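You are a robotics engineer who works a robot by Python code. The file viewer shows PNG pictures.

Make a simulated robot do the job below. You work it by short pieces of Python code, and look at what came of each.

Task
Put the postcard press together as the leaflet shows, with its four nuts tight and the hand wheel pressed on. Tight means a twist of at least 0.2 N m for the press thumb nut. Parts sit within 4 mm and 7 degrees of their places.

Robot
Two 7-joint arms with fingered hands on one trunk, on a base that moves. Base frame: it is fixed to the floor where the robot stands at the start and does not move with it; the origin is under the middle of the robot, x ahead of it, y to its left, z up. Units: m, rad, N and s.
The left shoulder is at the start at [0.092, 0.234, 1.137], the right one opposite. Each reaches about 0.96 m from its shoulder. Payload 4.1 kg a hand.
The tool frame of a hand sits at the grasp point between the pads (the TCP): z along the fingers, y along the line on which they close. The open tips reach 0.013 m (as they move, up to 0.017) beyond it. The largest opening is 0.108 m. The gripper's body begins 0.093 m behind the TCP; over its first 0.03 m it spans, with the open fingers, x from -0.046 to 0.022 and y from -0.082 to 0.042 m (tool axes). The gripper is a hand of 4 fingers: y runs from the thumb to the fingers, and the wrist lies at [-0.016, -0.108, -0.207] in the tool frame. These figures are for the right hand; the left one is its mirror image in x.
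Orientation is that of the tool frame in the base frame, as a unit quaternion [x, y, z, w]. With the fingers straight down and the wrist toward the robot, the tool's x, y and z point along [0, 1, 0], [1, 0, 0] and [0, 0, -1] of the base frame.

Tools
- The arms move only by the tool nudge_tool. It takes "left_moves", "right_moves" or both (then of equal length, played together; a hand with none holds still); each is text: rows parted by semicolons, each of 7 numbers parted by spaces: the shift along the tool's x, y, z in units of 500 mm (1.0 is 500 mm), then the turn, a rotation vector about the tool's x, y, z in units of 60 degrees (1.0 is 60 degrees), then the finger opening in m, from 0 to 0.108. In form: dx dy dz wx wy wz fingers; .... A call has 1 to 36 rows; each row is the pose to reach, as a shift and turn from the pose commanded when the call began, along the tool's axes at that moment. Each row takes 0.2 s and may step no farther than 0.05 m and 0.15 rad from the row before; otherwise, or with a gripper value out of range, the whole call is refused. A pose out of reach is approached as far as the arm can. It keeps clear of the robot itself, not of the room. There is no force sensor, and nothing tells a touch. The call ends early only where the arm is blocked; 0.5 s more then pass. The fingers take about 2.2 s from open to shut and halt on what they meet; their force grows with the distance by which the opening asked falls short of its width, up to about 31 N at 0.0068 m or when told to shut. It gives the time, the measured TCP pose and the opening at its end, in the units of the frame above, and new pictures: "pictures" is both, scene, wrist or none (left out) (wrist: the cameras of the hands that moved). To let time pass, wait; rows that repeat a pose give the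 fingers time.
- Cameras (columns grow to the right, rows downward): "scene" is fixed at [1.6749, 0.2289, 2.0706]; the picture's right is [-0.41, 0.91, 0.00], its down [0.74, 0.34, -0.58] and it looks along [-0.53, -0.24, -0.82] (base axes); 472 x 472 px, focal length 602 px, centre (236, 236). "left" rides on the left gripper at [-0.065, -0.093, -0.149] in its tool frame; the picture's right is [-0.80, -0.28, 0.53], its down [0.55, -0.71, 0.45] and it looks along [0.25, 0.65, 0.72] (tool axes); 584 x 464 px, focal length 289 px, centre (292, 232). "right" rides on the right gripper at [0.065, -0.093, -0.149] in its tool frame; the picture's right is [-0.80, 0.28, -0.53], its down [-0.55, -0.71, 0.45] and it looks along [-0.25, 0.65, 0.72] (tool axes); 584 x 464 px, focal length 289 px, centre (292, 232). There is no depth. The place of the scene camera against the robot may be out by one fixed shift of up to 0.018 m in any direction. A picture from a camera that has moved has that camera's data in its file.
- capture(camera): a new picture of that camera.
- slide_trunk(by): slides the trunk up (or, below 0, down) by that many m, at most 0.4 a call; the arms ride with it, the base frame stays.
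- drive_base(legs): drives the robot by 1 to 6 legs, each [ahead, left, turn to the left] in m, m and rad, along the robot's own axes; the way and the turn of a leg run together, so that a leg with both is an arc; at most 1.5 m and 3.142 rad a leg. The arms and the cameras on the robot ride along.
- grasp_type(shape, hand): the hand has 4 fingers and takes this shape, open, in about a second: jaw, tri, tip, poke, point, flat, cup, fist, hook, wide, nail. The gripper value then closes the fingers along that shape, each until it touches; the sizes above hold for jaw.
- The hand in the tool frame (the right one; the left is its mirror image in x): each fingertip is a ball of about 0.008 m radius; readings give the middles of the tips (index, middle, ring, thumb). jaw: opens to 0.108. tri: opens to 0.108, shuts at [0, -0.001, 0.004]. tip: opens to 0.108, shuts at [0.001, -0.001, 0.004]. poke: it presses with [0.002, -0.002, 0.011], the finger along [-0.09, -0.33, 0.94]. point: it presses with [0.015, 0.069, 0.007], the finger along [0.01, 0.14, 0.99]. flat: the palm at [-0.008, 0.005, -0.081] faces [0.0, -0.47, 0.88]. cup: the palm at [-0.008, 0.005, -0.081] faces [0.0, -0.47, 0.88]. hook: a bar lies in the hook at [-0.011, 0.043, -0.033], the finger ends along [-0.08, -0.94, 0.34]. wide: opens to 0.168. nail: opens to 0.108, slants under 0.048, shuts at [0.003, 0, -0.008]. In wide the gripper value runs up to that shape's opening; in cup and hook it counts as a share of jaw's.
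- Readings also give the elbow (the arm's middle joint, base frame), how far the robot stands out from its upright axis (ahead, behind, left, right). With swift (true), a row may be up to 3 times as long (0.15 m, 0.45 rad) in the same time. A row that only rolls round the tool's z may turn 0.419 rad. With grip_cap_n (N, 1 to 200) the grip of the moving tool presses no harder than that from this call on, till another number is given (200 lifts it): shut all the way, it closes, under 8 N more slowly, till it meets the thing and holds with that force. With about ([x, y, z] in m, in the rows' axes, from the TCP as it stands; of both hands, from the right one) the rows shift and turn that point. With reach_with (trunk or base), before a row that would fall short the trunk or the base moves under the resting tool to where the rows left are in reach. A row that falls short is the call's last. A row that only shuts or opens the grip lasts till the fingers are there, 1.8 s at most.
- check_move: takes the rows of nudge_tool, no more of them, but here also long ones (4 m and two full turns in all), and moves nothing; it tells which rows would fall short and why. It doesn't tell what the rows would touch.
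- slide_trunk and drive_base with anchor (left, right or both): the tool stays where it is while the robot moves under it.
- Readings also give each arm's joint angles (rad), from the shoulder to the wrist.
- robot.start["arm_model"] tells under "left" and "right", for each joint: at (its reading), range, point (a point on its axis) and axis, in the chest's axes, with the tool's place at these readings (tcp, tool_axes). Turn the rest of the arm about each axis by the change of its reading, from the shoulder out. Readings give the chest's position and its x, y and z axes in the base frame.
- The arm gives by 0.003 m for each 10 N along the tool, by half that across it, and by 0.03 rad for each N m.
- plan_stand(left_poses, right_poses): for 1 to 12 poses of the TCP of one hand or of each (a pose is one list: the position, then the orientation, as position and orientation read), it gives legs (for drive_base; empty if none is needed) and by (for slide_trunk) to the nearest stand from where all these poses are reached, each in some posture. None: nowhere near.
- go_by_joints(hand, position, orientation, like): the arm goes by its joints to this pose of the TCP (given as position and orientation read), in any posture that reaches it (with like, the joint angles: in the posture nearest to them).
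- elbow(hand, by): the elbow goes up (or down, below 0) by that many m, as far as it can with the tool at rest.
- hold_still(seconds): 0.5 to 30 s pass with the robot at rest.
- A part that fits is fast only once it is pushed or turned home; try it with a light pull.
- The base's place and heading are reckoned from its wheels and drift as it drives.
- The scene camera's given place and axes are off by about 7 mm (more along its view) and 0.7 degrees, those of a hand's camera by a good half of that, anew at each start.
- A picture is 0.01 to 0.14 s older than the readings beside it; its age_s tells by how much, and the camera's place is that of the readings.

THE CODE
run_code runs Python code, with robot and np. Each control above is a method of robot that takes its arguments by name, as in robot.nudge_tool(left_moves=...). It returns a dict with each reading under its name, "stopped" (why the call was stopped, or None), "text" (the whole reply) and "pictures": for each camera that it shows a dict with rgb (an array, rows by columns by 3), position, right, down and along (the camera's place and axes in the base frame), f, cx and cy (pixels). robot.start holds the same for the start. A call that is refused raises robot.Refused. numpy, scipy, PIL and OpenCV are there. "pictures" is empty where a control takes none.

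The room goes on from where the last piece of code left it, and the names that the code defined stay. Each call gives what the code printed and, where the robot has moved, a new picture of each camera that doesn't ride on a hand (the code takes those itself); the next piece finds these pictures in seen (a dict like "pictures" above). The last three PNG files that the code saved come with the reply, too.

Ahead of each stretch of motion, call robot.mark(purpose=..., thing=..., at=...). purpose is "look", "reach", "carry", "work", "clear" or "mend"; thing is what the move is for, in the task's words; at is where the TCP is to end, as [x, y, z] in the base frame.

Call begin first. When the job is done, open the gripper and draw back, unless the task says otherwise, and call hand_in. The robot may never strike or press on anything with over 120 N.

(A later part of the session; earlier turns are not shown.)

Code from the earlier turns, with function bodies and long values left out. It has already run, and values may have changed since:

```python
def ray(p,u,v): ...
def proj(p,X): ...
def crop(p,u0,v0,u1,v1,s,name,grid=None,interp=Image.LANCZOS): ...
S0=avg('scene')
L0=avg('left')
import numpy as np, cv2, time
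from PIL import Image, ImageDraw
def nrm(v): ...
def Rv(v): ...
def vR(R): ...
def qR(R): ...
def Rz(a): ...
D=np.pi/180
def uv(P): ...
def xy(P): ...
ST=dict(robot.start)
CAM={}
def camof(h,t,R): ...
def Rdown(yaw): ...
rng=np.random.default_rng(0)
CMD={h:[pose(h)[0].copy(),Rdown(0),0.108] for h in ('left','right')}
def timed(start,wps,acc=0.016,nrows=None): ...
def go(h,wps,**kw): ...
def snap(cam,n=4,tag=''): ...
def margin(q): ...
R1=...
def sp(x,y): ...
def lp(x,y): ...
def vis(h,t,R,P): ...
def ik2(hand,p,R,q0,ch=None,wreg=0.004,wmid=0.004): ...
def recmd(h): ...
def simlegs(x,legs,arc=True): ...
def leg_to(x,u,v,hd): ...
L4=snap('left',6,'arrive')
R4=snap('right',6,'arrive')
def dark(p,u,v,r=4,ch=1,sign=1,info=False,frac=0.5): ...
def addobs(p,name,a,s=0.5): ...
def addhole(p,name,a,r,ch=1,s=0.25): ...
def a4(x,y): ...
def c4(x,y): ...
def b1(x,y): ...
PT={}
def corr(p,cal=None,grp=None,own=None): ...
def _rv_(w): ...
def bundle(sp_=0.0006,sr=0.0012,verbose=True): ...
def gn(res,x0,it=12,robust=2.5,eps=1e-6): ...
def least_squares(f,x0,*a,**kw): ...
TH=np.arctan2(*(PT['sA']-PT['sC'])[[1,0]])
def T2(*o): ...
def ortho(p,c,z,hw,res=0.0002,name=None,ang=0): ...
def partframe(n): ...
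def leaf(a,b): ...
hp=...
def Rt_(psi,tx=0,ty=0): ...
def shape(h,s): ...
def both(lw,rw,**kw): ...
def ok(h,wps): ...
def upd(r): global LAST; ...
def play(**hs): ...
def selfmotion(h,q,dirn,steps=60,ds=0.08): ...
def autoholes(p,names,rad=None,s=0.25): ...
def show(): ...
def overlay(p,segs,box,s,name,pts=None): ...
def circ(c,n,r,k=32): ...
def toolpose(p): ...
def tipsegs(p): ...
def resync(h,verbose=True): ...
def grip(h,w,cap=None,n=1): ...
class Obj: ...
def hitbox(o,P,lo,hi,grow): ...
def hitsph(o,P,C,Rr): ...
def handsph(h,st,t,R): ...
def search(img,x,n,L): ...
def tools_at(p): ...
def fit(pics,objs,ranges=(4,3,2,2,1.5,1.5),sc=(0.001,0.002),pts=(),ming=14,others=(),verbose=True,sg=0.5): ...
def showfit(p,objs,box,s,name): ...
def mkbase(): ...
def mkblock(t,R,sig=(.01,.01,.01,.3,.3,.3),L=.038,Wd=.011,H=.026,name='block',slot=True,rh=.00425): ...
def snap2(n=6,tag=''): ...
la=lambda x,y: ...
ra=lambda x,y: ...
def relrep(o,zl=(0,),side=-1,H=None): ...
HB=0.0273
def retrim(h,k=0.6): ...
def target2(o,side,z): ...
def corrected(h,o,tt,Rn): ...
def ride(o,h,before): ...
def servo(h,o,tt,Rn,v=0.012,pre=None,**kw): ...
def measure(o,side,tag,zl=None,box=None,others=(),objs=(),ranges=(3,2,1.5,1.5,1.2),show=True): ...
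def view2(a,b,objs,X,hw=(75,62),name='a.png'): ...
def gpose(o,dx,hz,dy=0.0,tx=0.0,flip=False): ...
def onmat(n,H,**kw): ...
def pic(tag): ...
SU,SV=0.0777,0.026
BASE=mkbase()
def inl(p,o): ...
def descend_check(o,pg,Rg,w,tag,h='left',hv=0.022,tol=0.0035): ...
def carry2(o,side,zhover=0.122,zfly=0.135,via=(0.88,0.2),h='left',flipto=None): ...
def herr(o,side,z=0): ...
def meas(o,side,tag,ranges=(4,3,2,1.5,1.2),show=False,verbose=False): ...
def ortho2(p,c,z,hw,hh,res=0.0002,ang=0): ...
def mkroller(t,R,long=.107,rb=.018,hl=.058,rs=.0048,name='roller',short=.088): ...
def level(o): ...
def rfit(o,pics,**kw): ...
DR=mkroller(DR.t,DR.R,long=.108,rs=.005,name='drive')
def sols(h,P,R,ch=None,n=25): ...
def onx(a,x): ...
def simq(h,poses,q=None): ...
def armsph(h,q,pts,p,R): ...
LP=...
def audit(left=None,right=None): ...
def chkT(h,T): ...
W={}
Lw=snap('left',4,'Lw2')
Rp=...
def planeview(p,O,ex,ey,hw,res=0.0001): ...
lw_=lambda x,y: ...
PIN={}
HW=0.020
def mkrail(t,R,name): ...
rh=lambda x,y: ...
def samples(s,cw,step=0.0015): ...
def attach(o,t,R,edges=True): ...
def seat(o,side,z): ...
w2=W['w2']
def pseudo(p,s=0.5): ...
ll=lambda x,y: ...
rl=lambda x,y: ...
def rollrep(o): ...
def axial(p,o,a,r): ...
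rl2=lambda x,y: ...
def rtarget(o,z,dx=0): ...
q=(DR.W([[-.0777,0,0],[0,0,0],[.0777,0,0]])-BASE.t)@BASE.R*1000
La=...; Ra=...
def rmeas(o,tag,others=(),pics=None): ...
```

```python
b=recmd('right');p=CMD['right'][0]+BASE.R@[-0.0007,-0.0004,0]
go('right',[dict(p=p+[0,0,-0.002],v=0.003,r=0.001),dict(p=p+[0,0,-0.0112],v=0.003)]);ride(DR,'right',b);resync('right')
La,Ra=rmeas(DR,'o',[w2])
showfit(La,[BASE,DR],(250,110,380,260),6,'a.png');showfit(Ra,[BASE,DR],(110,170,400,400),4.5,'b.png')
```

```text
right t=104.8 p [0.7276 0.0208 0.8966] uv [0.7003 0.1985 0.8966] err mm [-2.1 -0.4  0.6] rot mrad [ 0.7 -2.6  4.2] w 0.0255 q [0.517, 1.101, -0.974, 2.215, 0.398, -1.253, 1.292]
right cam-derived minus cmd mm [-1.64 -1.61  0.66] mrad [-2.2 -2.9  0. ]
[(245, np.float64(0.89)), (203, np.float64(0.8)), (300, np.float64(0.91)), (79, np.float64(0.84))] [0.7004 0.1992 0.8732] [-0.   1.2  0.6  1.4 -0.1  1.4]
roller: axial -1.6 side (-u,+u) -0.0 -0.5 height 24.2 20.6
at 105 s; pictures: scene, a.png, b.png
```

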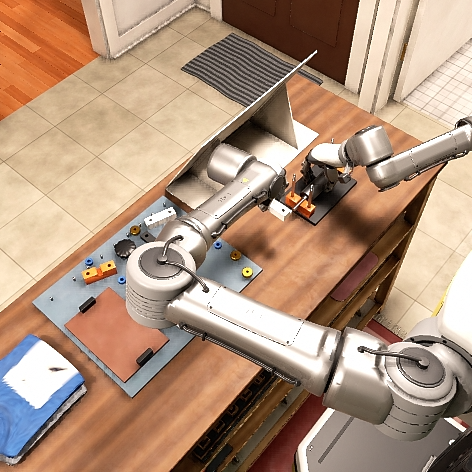

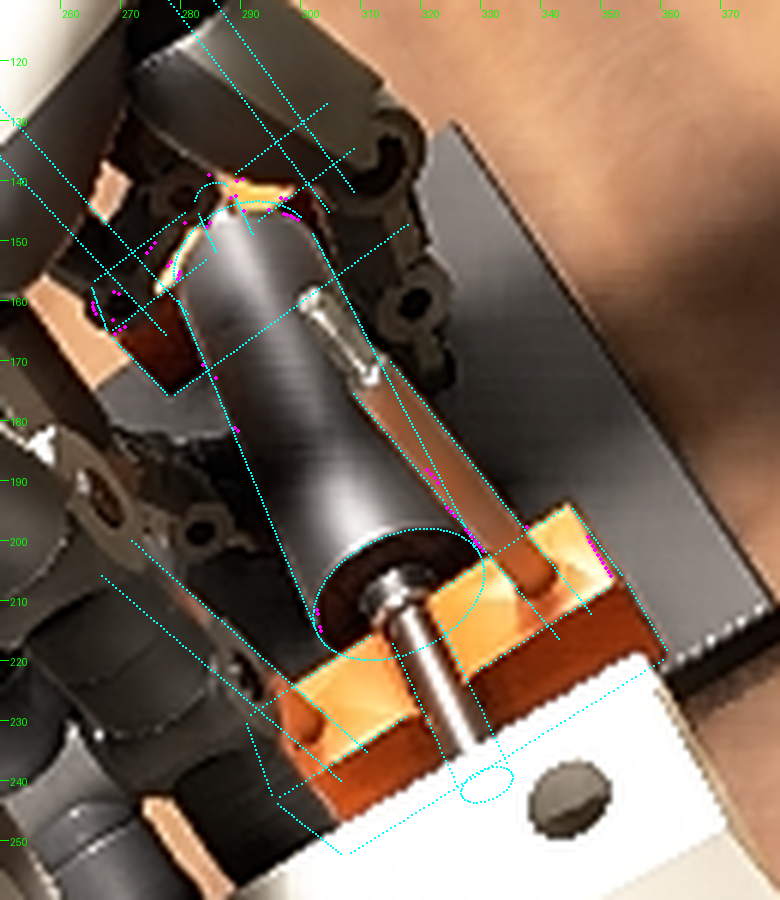

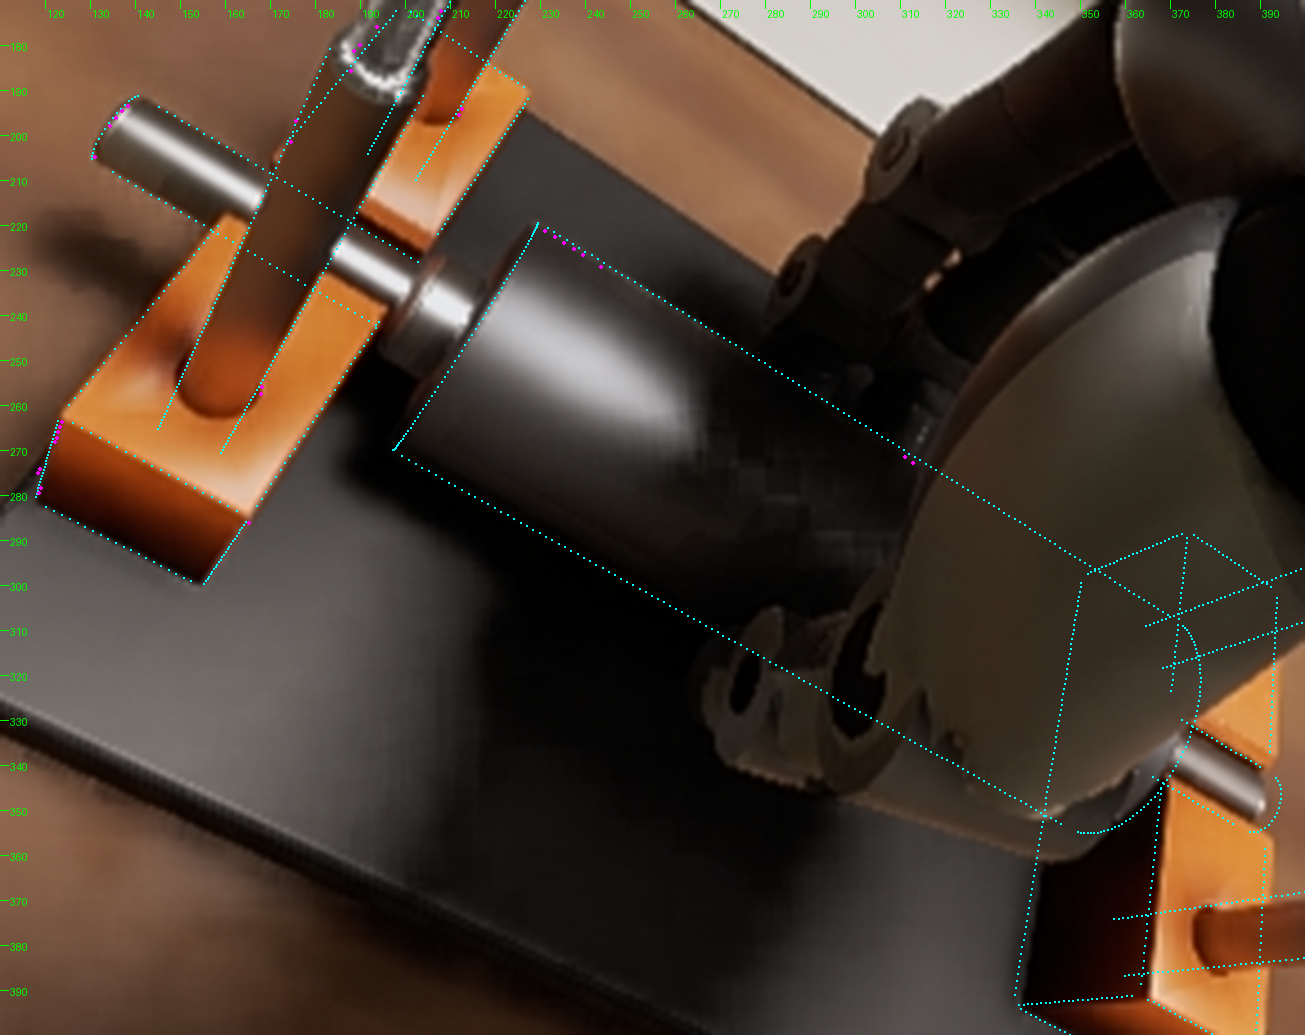

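```python
def obs_search(h,Kp,Kt,box,angs,keep,q0,N=60000,top=5,Rref=None):
    s_=1 if h=='right' else -1;H0=hp*[s_,1,1];best=[]
    for i in range(N):
        cp=np.array([rng.uniform(*b) for b in box]);a=tuple(rng.uniform(*b) for b in angs)
        R=Rdown(TH+a[0]*D)@_rv_([a[1]*D,0,0])@_rv_([0,a[2]*D,0]);t=xy(cp)-R@CAM[h][0];H=uv(H0@R.T+t)
        if not keep(H) or not vis(h,t,R,Kp).all(): continue
        c=camof(h,t,R)
        if proj(c,Kp).min()<8 or proj(c,Kp)[:,0].max()>576: continue
        s=np.mean([np.linalg.norm(proj(c,k+0.001*nrm(np.cross(k-c['position'],[0,0,1])))-proj(c,k))+np.linalg.norm(proj(c,k+[0,0,.001])-proj(c,k)) for k in Kt])/2
        best.append((-s,cp,uv(t),a))
    best.sort(key=lambda x:x[0]);out=[]
    for b in best[:250]:
        q,e,pts=ik2(h,xy(b[2]),Rt_(*b[3]),q0)
        if e<1.5e-3 and margin(q)>0.2 and q[1]<1.4 and q[5]<-0.4:
            print(round(b[0],2),'cam',b[1].round(3),'tcp',b[2].round(3),np.round(b[3]),q.round(2),uv(pts[3]).round(2));out.append(b)
            if len(out)>=top:break
    return out
Kp=xy([[.778,v,z] for v in (.16,.24) for z in (.91,.986,1.025)]+[[.623,v,.95] for v in (.174,.226)]);Kt=xy([[.778,v,.99] for v in (.174,.226)])
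keep=lambda H:H[:,2].min()>0.9 and H[:,1].min()>0.11 and H[:,0].max()<0.675 and not((H[:,0]>.58)&(H[:,1]<.27)&(H[:,2]<1.0)).any()
o_=obs_search('right',Kp,Kt,[(.48,.66),(.28,.45),(1.05,1.2)],[(-90,-10),(-45,10),(-25,25)],keep,ST['right_joint angles'],top=8)
```

```text
-1.35 cam [0.501 0.347 1.112] tcp [0.521 0.212 0.984] [-67. -16.  12.] [-0.06  1.09  0.15  2.    1.45 -0.94 -0.1 ] [0.39 0.67 1.09]
-1.34 cam [0.515 0.342 1.134] tcp [0.529 0.246 0.973] [-73.  -1.  18.] [-0.05  1.21  0.06  2.02  1.47 -1.06  0.17] [0.38 0.67 1.13]
-1.23 cam [0.527 0.387 1.16 ] tcp [0.519 0.296 0.996] [-81.   2.  16.] [-0.24  1.19  0.26  2.21  1.34 -1.14  0.39] [0.38 0.72 1.13]
-1.21 cam [0.553 0.405 1.156] tcp [0.538 0.276 1.021] [-85. -13.  15.] [-0.45  1.36  0.2   2.31  1.01 -0.65  0.68] [0.36 0.75 1.19]
-1.21 cam [0.505 0.358 1.146] tcp [0.52  0.234 1.007] [-74. -12.  17.] [-0.1   1.09  0.23  2.06  1.43 -1.03  0.1 ] [0.39 0.69 1.09]
at 105 s; pictures: none, as the robot has not moved
```

```python
OBSP=xy([0.528,0.228,0.99]);OBSR=Rt_(-69,-11,14);print(vis('right',OBSP,OBSR,Kp))
robot.mark(purpose='clear',thing='drive roller',at=OBSP.tolist())
grip('right',0.05)
retrim('right');p0=CMD['right'][0].copy();up=p0.copy();up[2]=1.035
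rw=[dict(p=up,v=0.025,r=0.02),dict(p=xy([0.56,0.22,1.035]),R=Rt_(-73,-8,10),r=0.025,w=0.06),dict(p=OBSP,R=OBSR,v=0.025)]
T=timed(CMD['right'],rw);audit(None,T)
# rail pose in the left hand from its own camera
La.pop('own',None);t,R=toolpose(La);w2.sig=np.array([.004]*3+[.08]*3)
fit([La],[w2],ranges=(0,0,3,2,1.5),sc=(1e-5,1e-5),pts=[(La,w2,(-SV,0,HW),np.array([344.9,243.2]),1),(La,w2,(-.038,-.011,HW),np.array([356.3,218.7]),1),(La,w2,(-.038,.011,0),np.array([381.8,261.6]),1)])
print('rail in tool',(w2.t-t)@R,'up',(w2.R[:,2]@R/D).round(1),'x',(w2.R[:,0]@R/D).round(1))
if chkT('right',T):
    play(right=T);resync('right');print(uv(ST['right_elbow']))
    robot.mark(purpose='carry',thing='white guide rail',at=BASE.W([SU,-0.018,0.05]).tolist())
    retrim('left');b=recmd('left');tt,Rn=target2(w2,+1,0.118);p,R=corrected('left',w2,tt,Rn)
    print('ledge points',uv(-Rn[:,1]))
    go('left',[dict(p=p+xy([0.03,0,0.008]),R=R,v=0.03,r=0.02),dict(p=p,v=0.012)]);ride(w2,'left',b)
    attach(DR,[0,0,0.0218],np.eye(3),edges=False)
    La,Ra=meas(w2,+1,'p',ranges=(8,6,4,3,2,1.5,1.2),show=True)
    crop(Ra,0,60,300,380,4,'b.png',grid=20)
```

```text
[ True  True  True  True  True  True  True  True]
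right t=106.5 p [0.7297 0.0212 0.8966] uv [0.7023 0.1994 0.8966] err mm [-0.  -0.   0.6] rot mrad [ 0.7 -2.6  4.2] w 0.0503 q [0.518, 1.1, -0.976, 2.213, 0.398, -1.255, 1.292]
tips [[0.0097, 0.0317, 0.0055], [-0.0079, 0.0325, 0.0041], [-0.0266, -0.0065, -0.0598], [-0.0031, -0.0347, 0.0033]]
left ik err 0.0000 margin 0.70 end q [ 1.44  0.63 -1.44  1.81  1.59 -0.75 -0.11] leaflet gap 0.093
right ik err 0.0005 margin 0.15 end q [ 0.25  1.73 -0.64  2.05  1.87 -0.31 -0.08] leaflet gap 0.106
arm gap 0.087
   Lo w2 173 med|r| 0.10 in 0.94;
   w2 t [0.897  0.2051 0.9896] moved [  2.6  -0.    0.1 -16.4  -0.3 -56.7] sd [0.2 0.1 0.3 4.9 4.1 3.5]
   own Lo [-0.  0. -0.  0.  0.  0.]
rail in tool [-0.0152 -0.0001  0.013 ] up [ -1.1   0.4 -57.3] x [57.2  3.  -1.1]
right 13 rows; every row is in reach
right t=110.4 p [0.5684 0.0942 0.9895] uv [0.528  0.2306 0.9895] err mm [ 0.6  2.6 -0.5] rot mrad [ 6.1 -0.4 -4. ] w 0.059 q [0.319, 1.759, -0.73, 2.072, 1.876, -0.276, -0.066]
right cam-derived minus cmd mm [0.15 1.4  0.08] mrad [ 3.6 -1.6 -4.8]
[0.3569 0.6187 1.3209]
ledge points [-1.      0.0055  0.    ]
left t=113.0 p [ 0.7991 -0.0173  1.0043] uv [0.779  0.1791 1.0043] err mm [ 0.4 -4.5  0.3] rot mrad [ 2.9 -3.2  2.3] w 0.0284 q [1.557, 0.36, -1.491, 1.564, 1.644, -0.705, -0.052]
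p inl [(605, np.float64(0.93)), (176, np.float64(0.96)), (701, np.float64(0.89)), (130, np.float64(0.92))] holes [[-0.9, -2.9, 117.7], [-0.7, -2.9, 117.5]] tilt [-1.8 -0.2] base [0.7007 0.1992 0.8732]
at 113 s; pictures: scene, a.png, b.png
```

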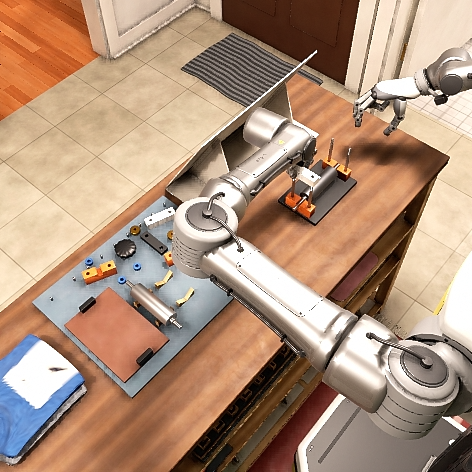

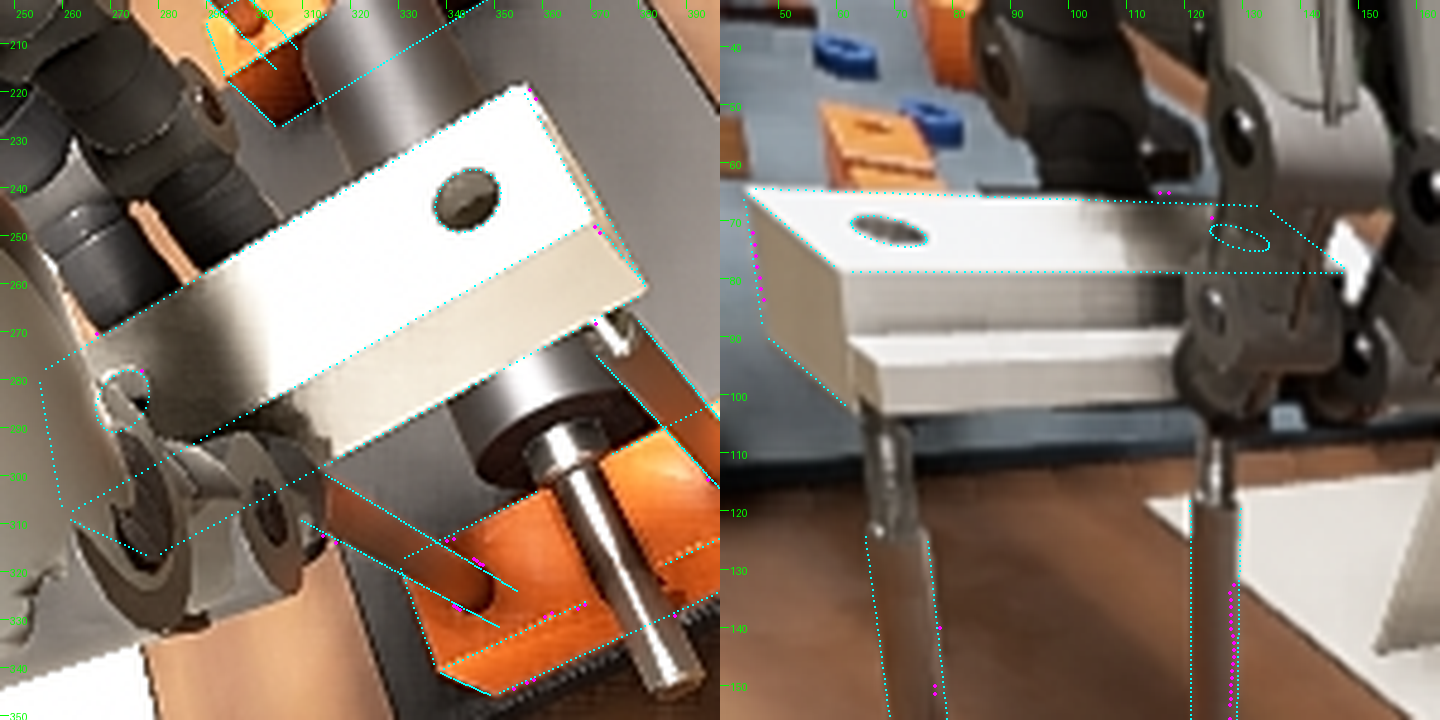

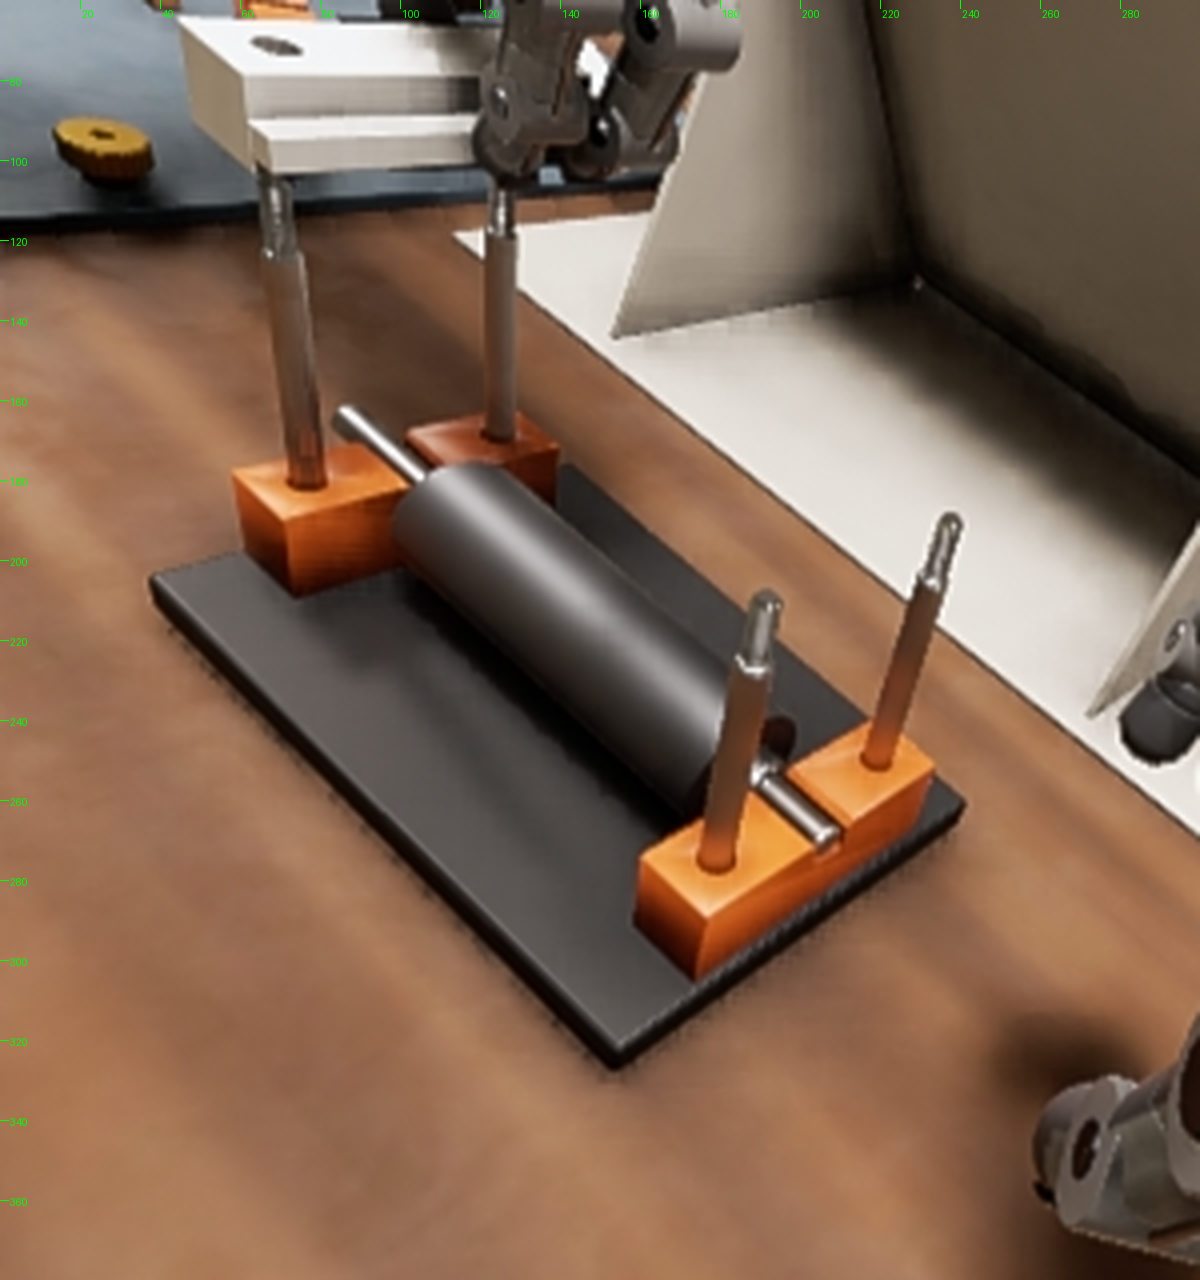

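```python
def mkrail(t,R,name,H=0.020,w=.011,ly=.018,z0=.0035,z1=.0115,L=.038):
    o=Obj(name,t,R,(.003,.003,.002,1e-4,1e-4,.03),boxes=[((-L,-w,0),(L,w,H))],circs=[((x,0,H),(0,0,1),.0042,'top') for x in(-SV,SV)],
          lines=[((-L,-ly,z1),(L,-ly,z1)),((-L,-ly,z0),(L,-ly,z0)),((-L,-w,z1),(L,-w,z1))])
    o.skip=lambda P:(np.abs(P[:,1]+w)<.0002)&(P[:,2]<z1-.0003)
    o.occl=o.boxes+[((-L,-ly,z0),(L,-w,z1))]
    return o
def trial(**kw):
    o=mkrail(w2.t,w2.R,'w2',**kw);o.sig=np.array([.003]*3+[.05]*3);bt,bR=BASE.t.copy(),BASE.R.copy()
    fit([La,Ra],[BASE,o],ranges=(2,1.5,1.2),verbose=False)
    rr=np.concatenate([m[3] for p in (La,Ra) for m in p['M'] if m[0] is o]);q=(o.t-BASE.t)@BASE.R;tl=(BASE.R.T@o.R)[:2,2]/D;BASE.t,BASE.R=bt,bR
    return np.mean(np.minimum(np.abs(rr),.8)**2)**.5,q,tl
par=dict(H=.020,w=.011,ly=.018,z0=.0035,z1=.0115,L=.038);cur=trial(**par);print(cur)
for rnd in range(2):
    for k in par:
        for d in (.0004,-.0004):
            while True:
                p2=dict(par);p2[k]+=d;r=trial(**p2)
                if r[0]<cur[0]-0.002: par,cur=p2,r
                else: break
print(par,cur)
RAILP=par;HW=par['H']
w2=mkrail(w2.t,w2.R,'w2',**par);w2.sig=np.array([.003]*3+[.05]*3);fit([La,Ra],[BASE,w2],ranges=(2,1.5,1.2),verbose=False);view2(La,Ra,[BASE,w2],w2.t)
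o=mkrail(w2.t,w2.R,'w2',**par);o.sig=w2.sig;bt,bR=BASE.t.copy(),BASE.R.copy();own=La['own'].copy()
fit([La],[BASE,o],ranges=(2,1.5,1.2),verbose=False);print('left camera alone',(o.t-BASE.t)@BASE.R,(BASE.R.T@o.R)[:2,2]/D);BASE.t,BASE.R=bt,bR;La['own']=own
```

```text
(np.float64(0.3446713521714181), array([ 0.0769, -0.0029,  0.1175]), array([-1.9462, -0.2387]))
{'H': 0.02, 'w': 0.011, 'ly': 0.0184, 'z0': 0.0039000000000000003, 'z1': 0.0111, 'L': 0.038} (np.float64(0.28459199085258896), array([ 0.0769, -0.0029,  0.1176]), array([-1.9275, -0.239 ]))
left camera alone [ 0.0771 -0.0027  0.1179] [-1.6994 -0.4535]
at 113 s; pictures: a.png
```

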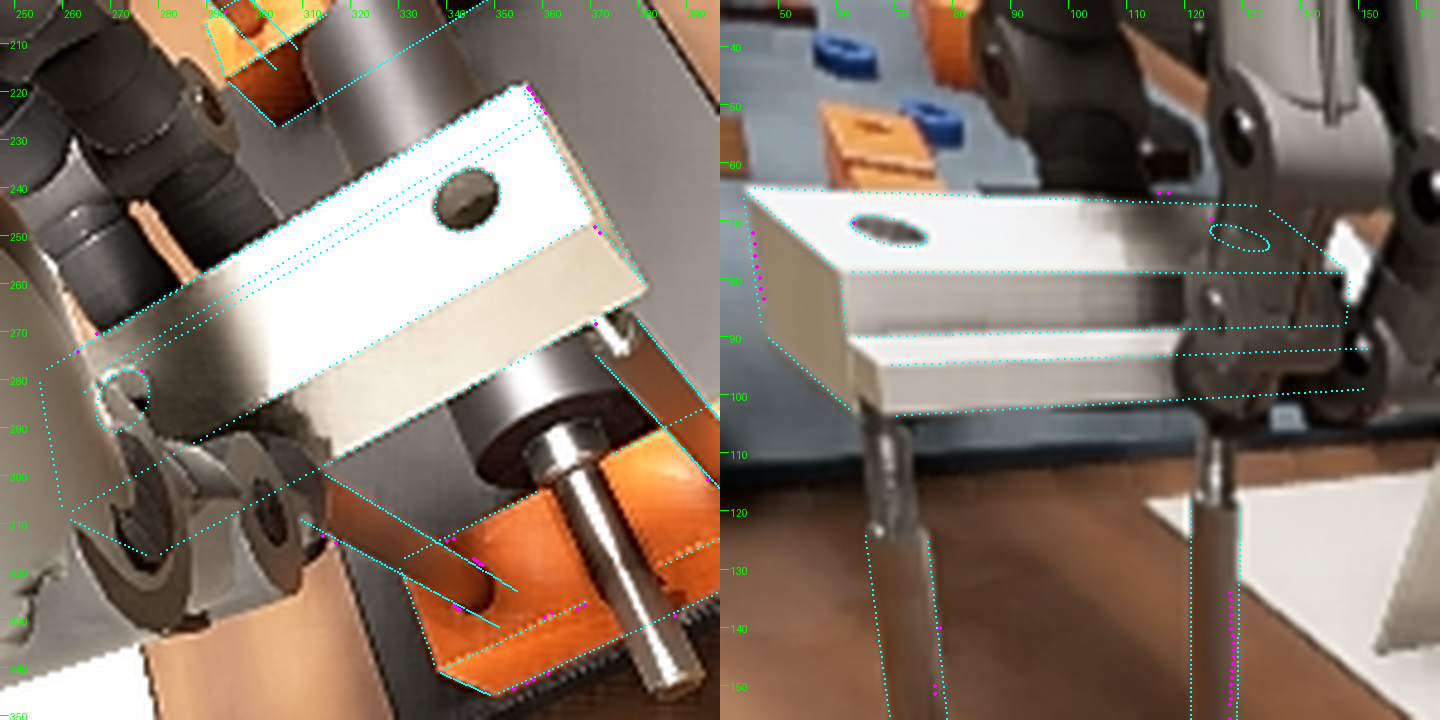

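```python
def meas(o,side,tag,ranges=(5,3,2,1.5,1.2),show=False,cams=('left','right'),others=()):
    tl={h:recmd(h) for h in CMD};ps=[snap(c,5,c[0].upper()+tag) for c in cams]
    for p in ps: p['tools']=tl
    o.sig=np.array([.003]*3+[.05]*3)
    fit(ps,[BASE,o],ranges=ranges,others=others,verbose=False,sc=(.0012,.002))
    q=(o.W([[-SV,0,0],[SV,0,0]])-BASE.t)@BASE.R
    print(tag,'inl',[(inl(p,x)[0],float(round(inl(p,x)[1],2))) for p in ps for x in(BASE,o)],'holes',[((x-[side*SU,np.sign(x[1])*SV,0])*1000).round(1).tolist() for x in q],'tilt',((BASE.R.T@o.R)[:2,2]/D).round(1),'base',uv(BASE.t))
    o.good=all(inl(p,o)[1]>0.7 and inl(p,BASE)[1]>0.7 for p in ps)
    if show or not o.good: view2(ps[0],ps[-1],[BASE,o],o.W([0,0,0]))
    return ps
def servo(h,o,tt,Rn,v=0.012,pre=None,gain=1.0,**kw):
    b=recmd(h)
    if gain<1:
        tt=np.array([o.t[0]+(tt[0]-o.t[0])*gain,o.t[1]+(tt[1]-o.t[1])*gain,tt[2]])
    p,R=corrected(h,o,tt,Rn)
    wps=[dict(p=p,R=R,v=v,om=0.07)]
    if pre is not None: wps=[dict(p=p+pre,R=R,v=v,om=0.07,r=0.003),dict(p=p,v=v)]
    go(h,wps,**kw);ride(o,h,b)
def insert(h,o,side,zend,cams=('left','right'),tag='q',zmid=0.087):
    retrim(h)
    for i in range(4):
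        e,tl,z=herr(o,side)
        if e<0.001 and tl<1.1 and z<0.12: break
        servo(h,o,*target2(o,side,0.1138),v=0.008,gain=1.0 if e>0.002 else 0.7)
        ps=meas(o,side,tag,cams=cams)
        if not o.good: print('poor fit');return False
    e,tl,z=herr(o,side)
    if e>0.0012: print('not centred');return False
    servo(h,o,*target2(o,side,zmid),v=0.005,pre=np.array([0,0,z-zmid-0.002]),gain=0.5)
    ps=meas(o,side,tag,cams=cams,ranges=(7,5,3,2,1.5,1.2));e,tl,z=herr(o,side)
    if not(o.good and z<zmid+0.0035 and tl<2.0): view2(ps[0],ps[-1],[BASE,o],o.t);print('not past the shoulders');return False
    if zend<zmid:
        servo(h,o,*target2(o,side,zend),v=0.012,gain=0.5);resync(h)
        ps=meas(o,side,tag,cams=cams,ranges=(7,5,3,2,1.5,1.2),show=True)
    return True
print(insert('left',w2,+1,0.0385))
```

```text
left t=113.9 p [ 0.8    -0.0142  0.9985] uv [0.7791 0.1823 0.9985] err mm [-1.1 -1.9 -2.8] rot mrad [-5.7 -1.8 -3.3] w 0.0284 q [1.538, 0.375, -1.499, 1.595, 1.602, -0.661, -0.037]
q inl [(581, 0.9), (210, 0.93), (699, 0.89), (212, 0.93)] holes [[-1.0, -0.0, 112.0], [-1.1, -0.0, 112.5]] tilt [-0.   0.6] base [0.7004 0.1987 0.8733]
left t=114.6 p [ 0.7994 -0.0148  1.0014] uv [0.7786 0.1816 1.0014] err mm [-2.4 -2.2 -1.3] rot mrad [-7.3 -0.7 -2.4] w 0.0275 q [1.536, 0.372, -1.489, 1.581, 1.628, -0.674, -0.058]
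q inl [(578, 0.93), (205, 0.91), (690, 0.87), (210, 0.94)] holes [[-0.8, -1.3, 113.6], [-1.0, -1.3, 113.6]] tilt [ 0.7 -0. ] base [0.7006 0.1987 0.8733]
left t=115.3 p [ 0.8014 -0.0137  1.0017] uv [0.7803 0.1831 1.0017] err mm [-1.1 -1.9 -1.2] rot mrad [-0.3  3.4 -5.9] w 0.0275 q [1.546, 0.372, -1.503, 1.581, 1.641, -0.665, -0.056]
q inl [(572, 0.93), (209, 0.89), (680, 0.89), (213, 0.92)] holes [[-0.3, 0.4, 114.2], [-0.4, 0.4, 114.0]] tilt [ 0.3 -0.2] base [0.701  0.1981 0.8733]
left t=117.0 p [ 0.8007 -0.0143  0.9747] uv [0.7798 0.1824 0.9747] err mm [-1.9 -2.3 -1.2] rot mrad [ 1.8 -2.8 -1.4] w 0.0277 q [1.515, 0.346, -1.531, 1.557, 1.6, -0.648, -0.045]
q inl [(487, 0.9), (204, 0.92), (661, 0.87), (219, 0.96)] holes [[-0.3, -0.3, 88.9], [-0.4, -0.3, 87.2]] tilt [-0.5 -1.8] base [0.7012 0.199  0.8733]
left t=118.5 p [ 0.8013 -0.0131  0.926 ] uv [0.7801 0.1837 0.926 ] err mm [-1.8 -1.7 -0.7] rot mrad [-5.3  3.3 -2.1] w 0.027 q [1.456, 0.325, -1.607, 1.55, 1.463, -0.552, 0.007]
left cam-derived minus cmd mm [-1.53 -0.64  0.31] mrad [-2.7  4.9 -2.7]
q inl [(460, 0.85), (189, 0.89), (507, 0.88), (198, 0.96)] holes [[0.5, -0.2, 38.1], [0.3, -0.2, 39.2]] tilt [0.3 1.2] base [0.7007 0.1993 0.8734]
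True
at 119 s; pictures: scene, a.png
```

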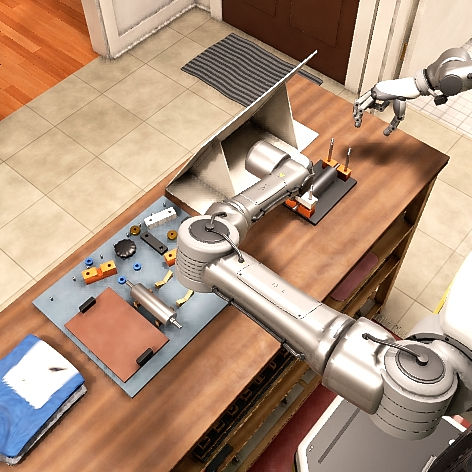

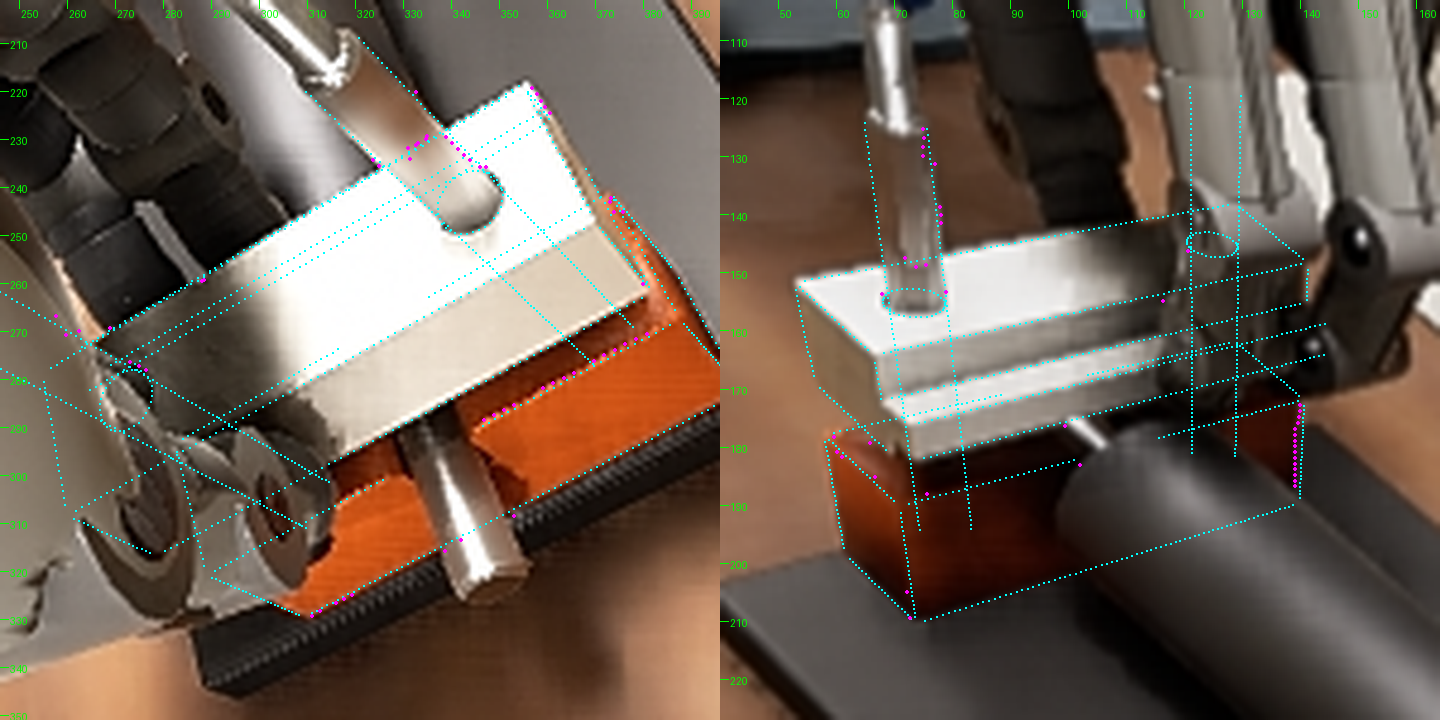

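```python
def mkbed(t,R,L=.099,Wd=.0655,T=.006,hw=.02,ht=.01,hh=.012):
    o=Obj('bed',t,R,(.002,.002,.0005,1e-4,1e-4,.01),boxes=[((-L,-Wd,0),(L,Wd,T)),((L-ht,-hw,T),(L,hw,T+hh)),((-L,-hw,T),(-L+ht,hw,T+hh))])
    return o
cb=sum(PT['bed%d'%i] for i in(1,2,3,4))/4;ab=np.arctan2(*(PT['bed2']+PT['bed3']-PT['bed1']-PT['bed4'])[[1,0]])
print(uv(cb),(ab-TH)/D,np.linalg.norm(PT['bed2']-PT['bed1']),np.linalg.norm(PT['bed3']-PT['bed2']))
Lwc,Rpc,L4c,R4c=[corr(p) for p in (Lw,Rp,L4,R4)]
print('near handle top corners',T2((L4c,1201/2.4,886/2.4),(Rpc,577/2.4,369/2.4)),T2((L4c,1255/2.4,971/2.4),(Rpc,606/2.4,325/2.4)))
bp=dict(L=.099,Wd=.0655,T=.006,hw=.02,ht=.01,hh=.012)
def btrial(show=False,**kw):
    o=mkbed(np.array([cb[0],cb[1],cb[2]-kw['T']]),Rz(ab),**kw);ps,s=rfit(o,[L4,Lw,Rp,R4],ranges=(3,2,1.5))
    rr=np.concatenate([m[3] for p in ps for m in p['M']]);return np.mean(np.minimum(np.abs(rr),1)**2)**.5,o,ps
L4['st']=L4.get('st');cur=btrial(**bp)
for rnd in range(2):
    for k in bp:
        st_=.0005 if k in('L','Wd','T') else .001
        for d in (st_,-st_):
            while True:
                p2=dict(bp);p2[k]+=d;r=btrial(**p2)
                if r[0]<cur[0]-0.002: bp,cur=p2,r
                else: break
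print(bp,cur[0]);BED=cur[1];print(uv(BED.t),uv(BED.R[:,0]))
a=showfit(cur[2][1],[BED],(400,280,520,400),6,'a.png');b=showfit(cur[2][2],[BED],(195,105,315,225),6,'a.png');Image.fromarray(np.hstack([a,b])).save('a.png')
```

```text
[1.3151 0.1016 0.8736] 89.05244802888916 0.19872000148740265 0.13147757165640905
near handle top corners (array([1.2973, 0.1946, 0.8937]), array([0.0036, 0.0036])) (array([1.3348, 0.1995, 0.894 ]), array([0.0005, 0.0005]))
{'L': 0.1, 'Wd': 0.066, 'T': 0.007000000000000001, 'hw': 0.02, 'ht': 0.01, 'hh': 0.016000000000000004} 0.34418399663954896
[1.3156 0.1016 0.8671] [ 0.0186  0.9998 -0.    ]
at 119 s; pictures: a.png
```

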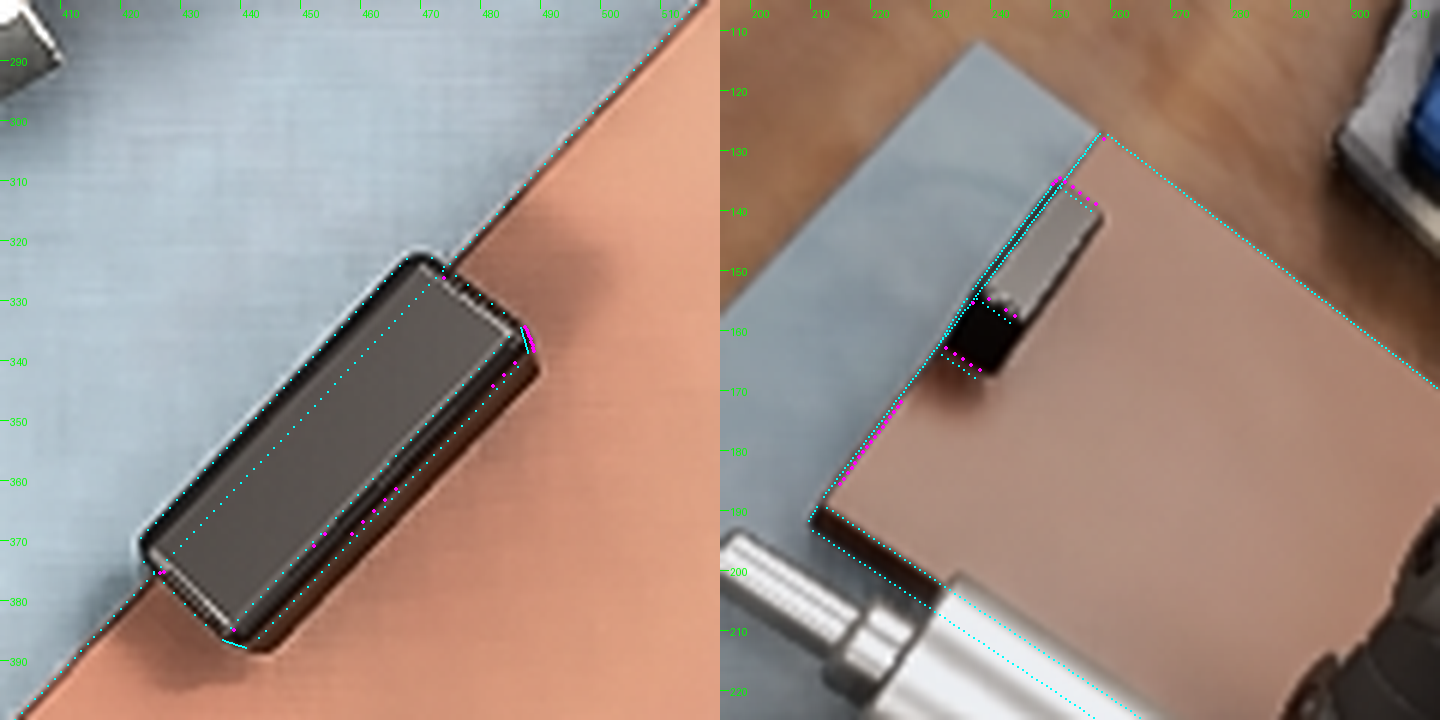

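```python
bp=dict(L=.0994,Wd=.0658,T=.006,hw=.02,ht=.012,hh=.017);BED=mkbed(np.array([BED.t[0],BED.t[1],0.868]),BED.R,**bp)
HIST={'left':[],'right':[]}
def resync(h,verbose=True):
    t,R=recmd(h);HIST[h].append((CMD[h][0].copy(),CMD[h][1].copy(),t,R))
    if verbose: print(h,'cam-derived minus cmd mm',(uv(t-CMD[h][0])*1000).round(1),'mrad',(uv(vR(R@CMD[h][1].T))*1000).round(1))
    return t,R
def retrim(h,k=None):
    """fit the fixed offset between my commanded frame and the robot's from all stops so far"""
    resync(h,False);H=HIST[h];c=np.mean([x[0] for x in H],0)
    A=[];b=[]
    for p,R,t,Rm in H:
        d=p-c;A.append(np.hstack([np.eye(3),-np.array([[0,-d[2],d[1]],[d[2],0,-d[0]],[-d[1],d[0],0]])])/0.0012);b.append((t-p)/0.0012)
        A.append(np.hstack([np.zeros((3,3)),np.eye(3)])/0.0035);b.append(vR(Rm@R.T)/0.0035)
    A.append(np.hstack([np.zeros((3,3)),np.eye(3)])/0.004);b.append(np.zeros(3))
    x=np.linalg.lstsq(np.vstack(A),np.concatenate(b),rcond=None)[0];G=Rv(x[3:])
    f=lambda p:G@(p-c)+c+x[:3]
    HIST[h]=[(f(p),G@R,t,Rm) for p,R,t,Rm in H];CMD[h][0]=f(CMD[h][0]);CMD[h][1]=G@CMD[h][1]
def bedpose(h,t=None,R=None,lean=20):
    t=BED.t if t is None else t;R=BED.R if R is None else R
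    s=1 if h=='right' else -1;psi=(np.arctan2(R[1,0],R[0,0])-TH)/D-90*s
    Rg=Rt_(psi,0,-s*lean);g=t+R@[s*(bp['L']-0.006),0,0.006+0.0095]
    return g-Rg@[0.001*s,0,0.004],Rg
pbL,RbL=bedpose('left');pbR,RbR=bedpose('right');print(uv(pbL),uv(RbL[:,2]),uv(pbR),uv(RbR[:,2]))
w1=mkrail(W['w1'].t,W['w1'].R,'w1',**RAILP)
pw1,Rw1=gpose(w1,-0.0088+0.0005,0.0088,dy=-0.0037);print(uv(pw1))
retrim('left');retrim('right')
p0=CMD['left'][0].copy();up=p0.copy();up[2]=1.015
lw=[dict(p=up,v=0.025,r=0.012),dict(p=xy([1.0,0.16,1.04]),R=Rt_(-180,0,10),r=0.08),dict(p=pbL+[0,0,0.12],R=RbL,w=0.06,r=0.04),dict(p=pbL+[0,0,0.06],v=0.025)]
rw=[dict(p=xy([0.56,0.22,1.06]),R=Rt_(-68,-5,6),r=0.04),dict(p=xy([0.85,0.19,1.06]),R=Rt_(-75,0,0),r=0.1),dict(p=xy([1.035,0.06,1.02]),R=Rt_(-100),w=0.043,r=0.06),dict(p=pw1+xy([0.008,0,0.055]),R=Rw1,w=0.043,v=0.03)]
TL=timed([CMD['left'][0],CMD['left'][1],0.046],lw);TR_=[tuple(CMD['right'])]*7+timed(CMD['right'],rw)
audit(TL,TR_);print(chkT('left',TL))
```

```text
[1.3139 0.0087 0.8876] [-0.0064 -0.342  -0.9397] [1.3173 0.1954 0.8876] [-0.0064 -0.342  -0.9397]
[ 1.0244 -0.036   0.8817]
left ik err 0.0001 margin 0.57 end q [ 0.99  0.95 -0.9   1.2   1.89 -1.08 -1.48] leaflet gap 0.086
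right ik err 0.0003 margin 0.14 end q [ 1.37  0.15 -1.48  0.94  0.83 -1.24  1.6 ] leaflet gap 0.017
arm gap 0.120
left 21 rows; every row is in reach
True
at 119 s; pictures: scene
```

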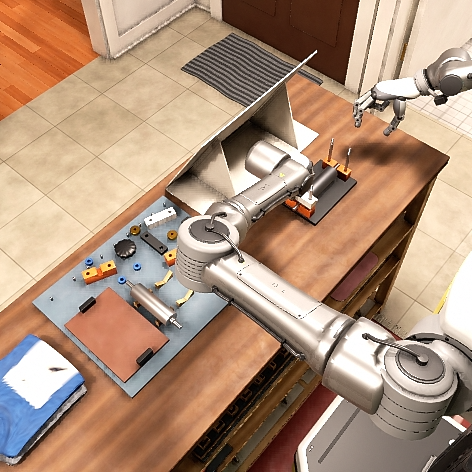

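```python
print('stand corner',T2((corr(S0),*sp(1200,254)),(corr(L0),*lp(889,871)),(corr(L4),*a4(535,219)),(corr(R4),*c4(519,1240))),'leaflet top',T2((corr(R4),*c4(1110,562)),(corr(R1),667/3,198/3)))
def boxgap(h,T):
    H0=hp*[1 if h=='right' else -1,1,1];H0=np.vstack([H0,[[x*(1 if h=='right' else -1),y,z] for x in(-.051,) for y in(-.04,.02,.042) for z in(-.09,-.115)]])
    H0=H0[~((H0[:,1]>.07))]
    return min(np.linalg.norm((H0@R.T+p)[:,None]-LP,axis=2).min() for p,R,w in T)
print('box gap',boxgap('right',TR_))
robot.mark(purpose='clear',thing='white guide rail',at=up.tolist())
grip('left',0.046)
robot.mark(purpose='reach',thing='second white guide rail',at=pw1.tolist())
play(left=timed(CMD['left'],lw),right=TR_);resync('left');resync('right')
seat(w2,+1,HB)
La,Ra=snap2(5,'r')
w1.sig=np.array([.003,.003,.002,1e-4,1e-4,.03]);fit([Ra],[w1],sc=(1e-5,1e-5))
segs=[(circ(PIN[k],[0,0,1],0.0025),(255,0,0)) for k in PIN]
showfit(Ra,[w1],(150,180,450,464),4.5,'a.png');showfit(La,[BED],(200,100,584,464),3.4,'b.png')
```

```text
stand corner (array([0.9475, 0.0794, 0.8625]), array([0.0008, 0.0007, 0.0006, 0.0008])) leaflet top (array([0.9485, 0.0366, 1.1234]), array([0.0001, 0.0001]))
box gap 0.0131334718994467
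left t=120.2 p [ 0.801  -0.0138  0.9251] uv [0.78   0.1829 0.9251] err mm [-0.5 -2.1 -1.9] rot mrad [-4.5  0.3 -0.6] w 0.0476 q [1.452, 0.323, -1.607, 1.548, 1.461, -0.55, 0.007]
tips [[-0.0084, 0.0334, 0.0041], [0.0093, 0.0314, 0.0034], [0.0269, -0.0079, -0.0597], [0.0022, -0.031, 0.0037]]
left t=126.7 p [ 1.2753 -0.3162  0.9496] uv [1.3139 0.006  0.9496] err mm [-0.6 -2.6  2. ] rot mrad [-1.4 -3.7 -1. ] w 0.0589 q [1.162, 1.025, -1.237, 1.206, 2.15, -0.929, -1.562]
right t=126.7 p [ 0.9895 -0.2855  0.9341] uv [ 1.0293 -0.0343  0.9341] err mm [-2.6  2.4 -2.6] rot mrad [-0.2  6.3  1.7] w 0.0428 q [1.255, 0.126, -1.241, 0.953, 0.599, -1.349, 1.504]
left cam-derived minus cmd mm [ 0.4 -1.4  1.2] mrad [-2.1 -3.1 -1.1]
right cam-derived minus cmd mm [-2.   0.2 -4.6] mrad [-3.   5.3  0.1]
   Rr w1 244 med|r| 0.28 in 0.73;
   w1 t [ 1.0322 -0.0453  0.8663] moved [  0.7  -3.   -2.8   0.   -0.  -18.7] sd [0.1 0.2 0.4 0.1 0.1 1.9]
   own Rr [ 0.  0.  0. -0.  0. -0.]
at 127 s; pictures: scene, a.png, b.png
```

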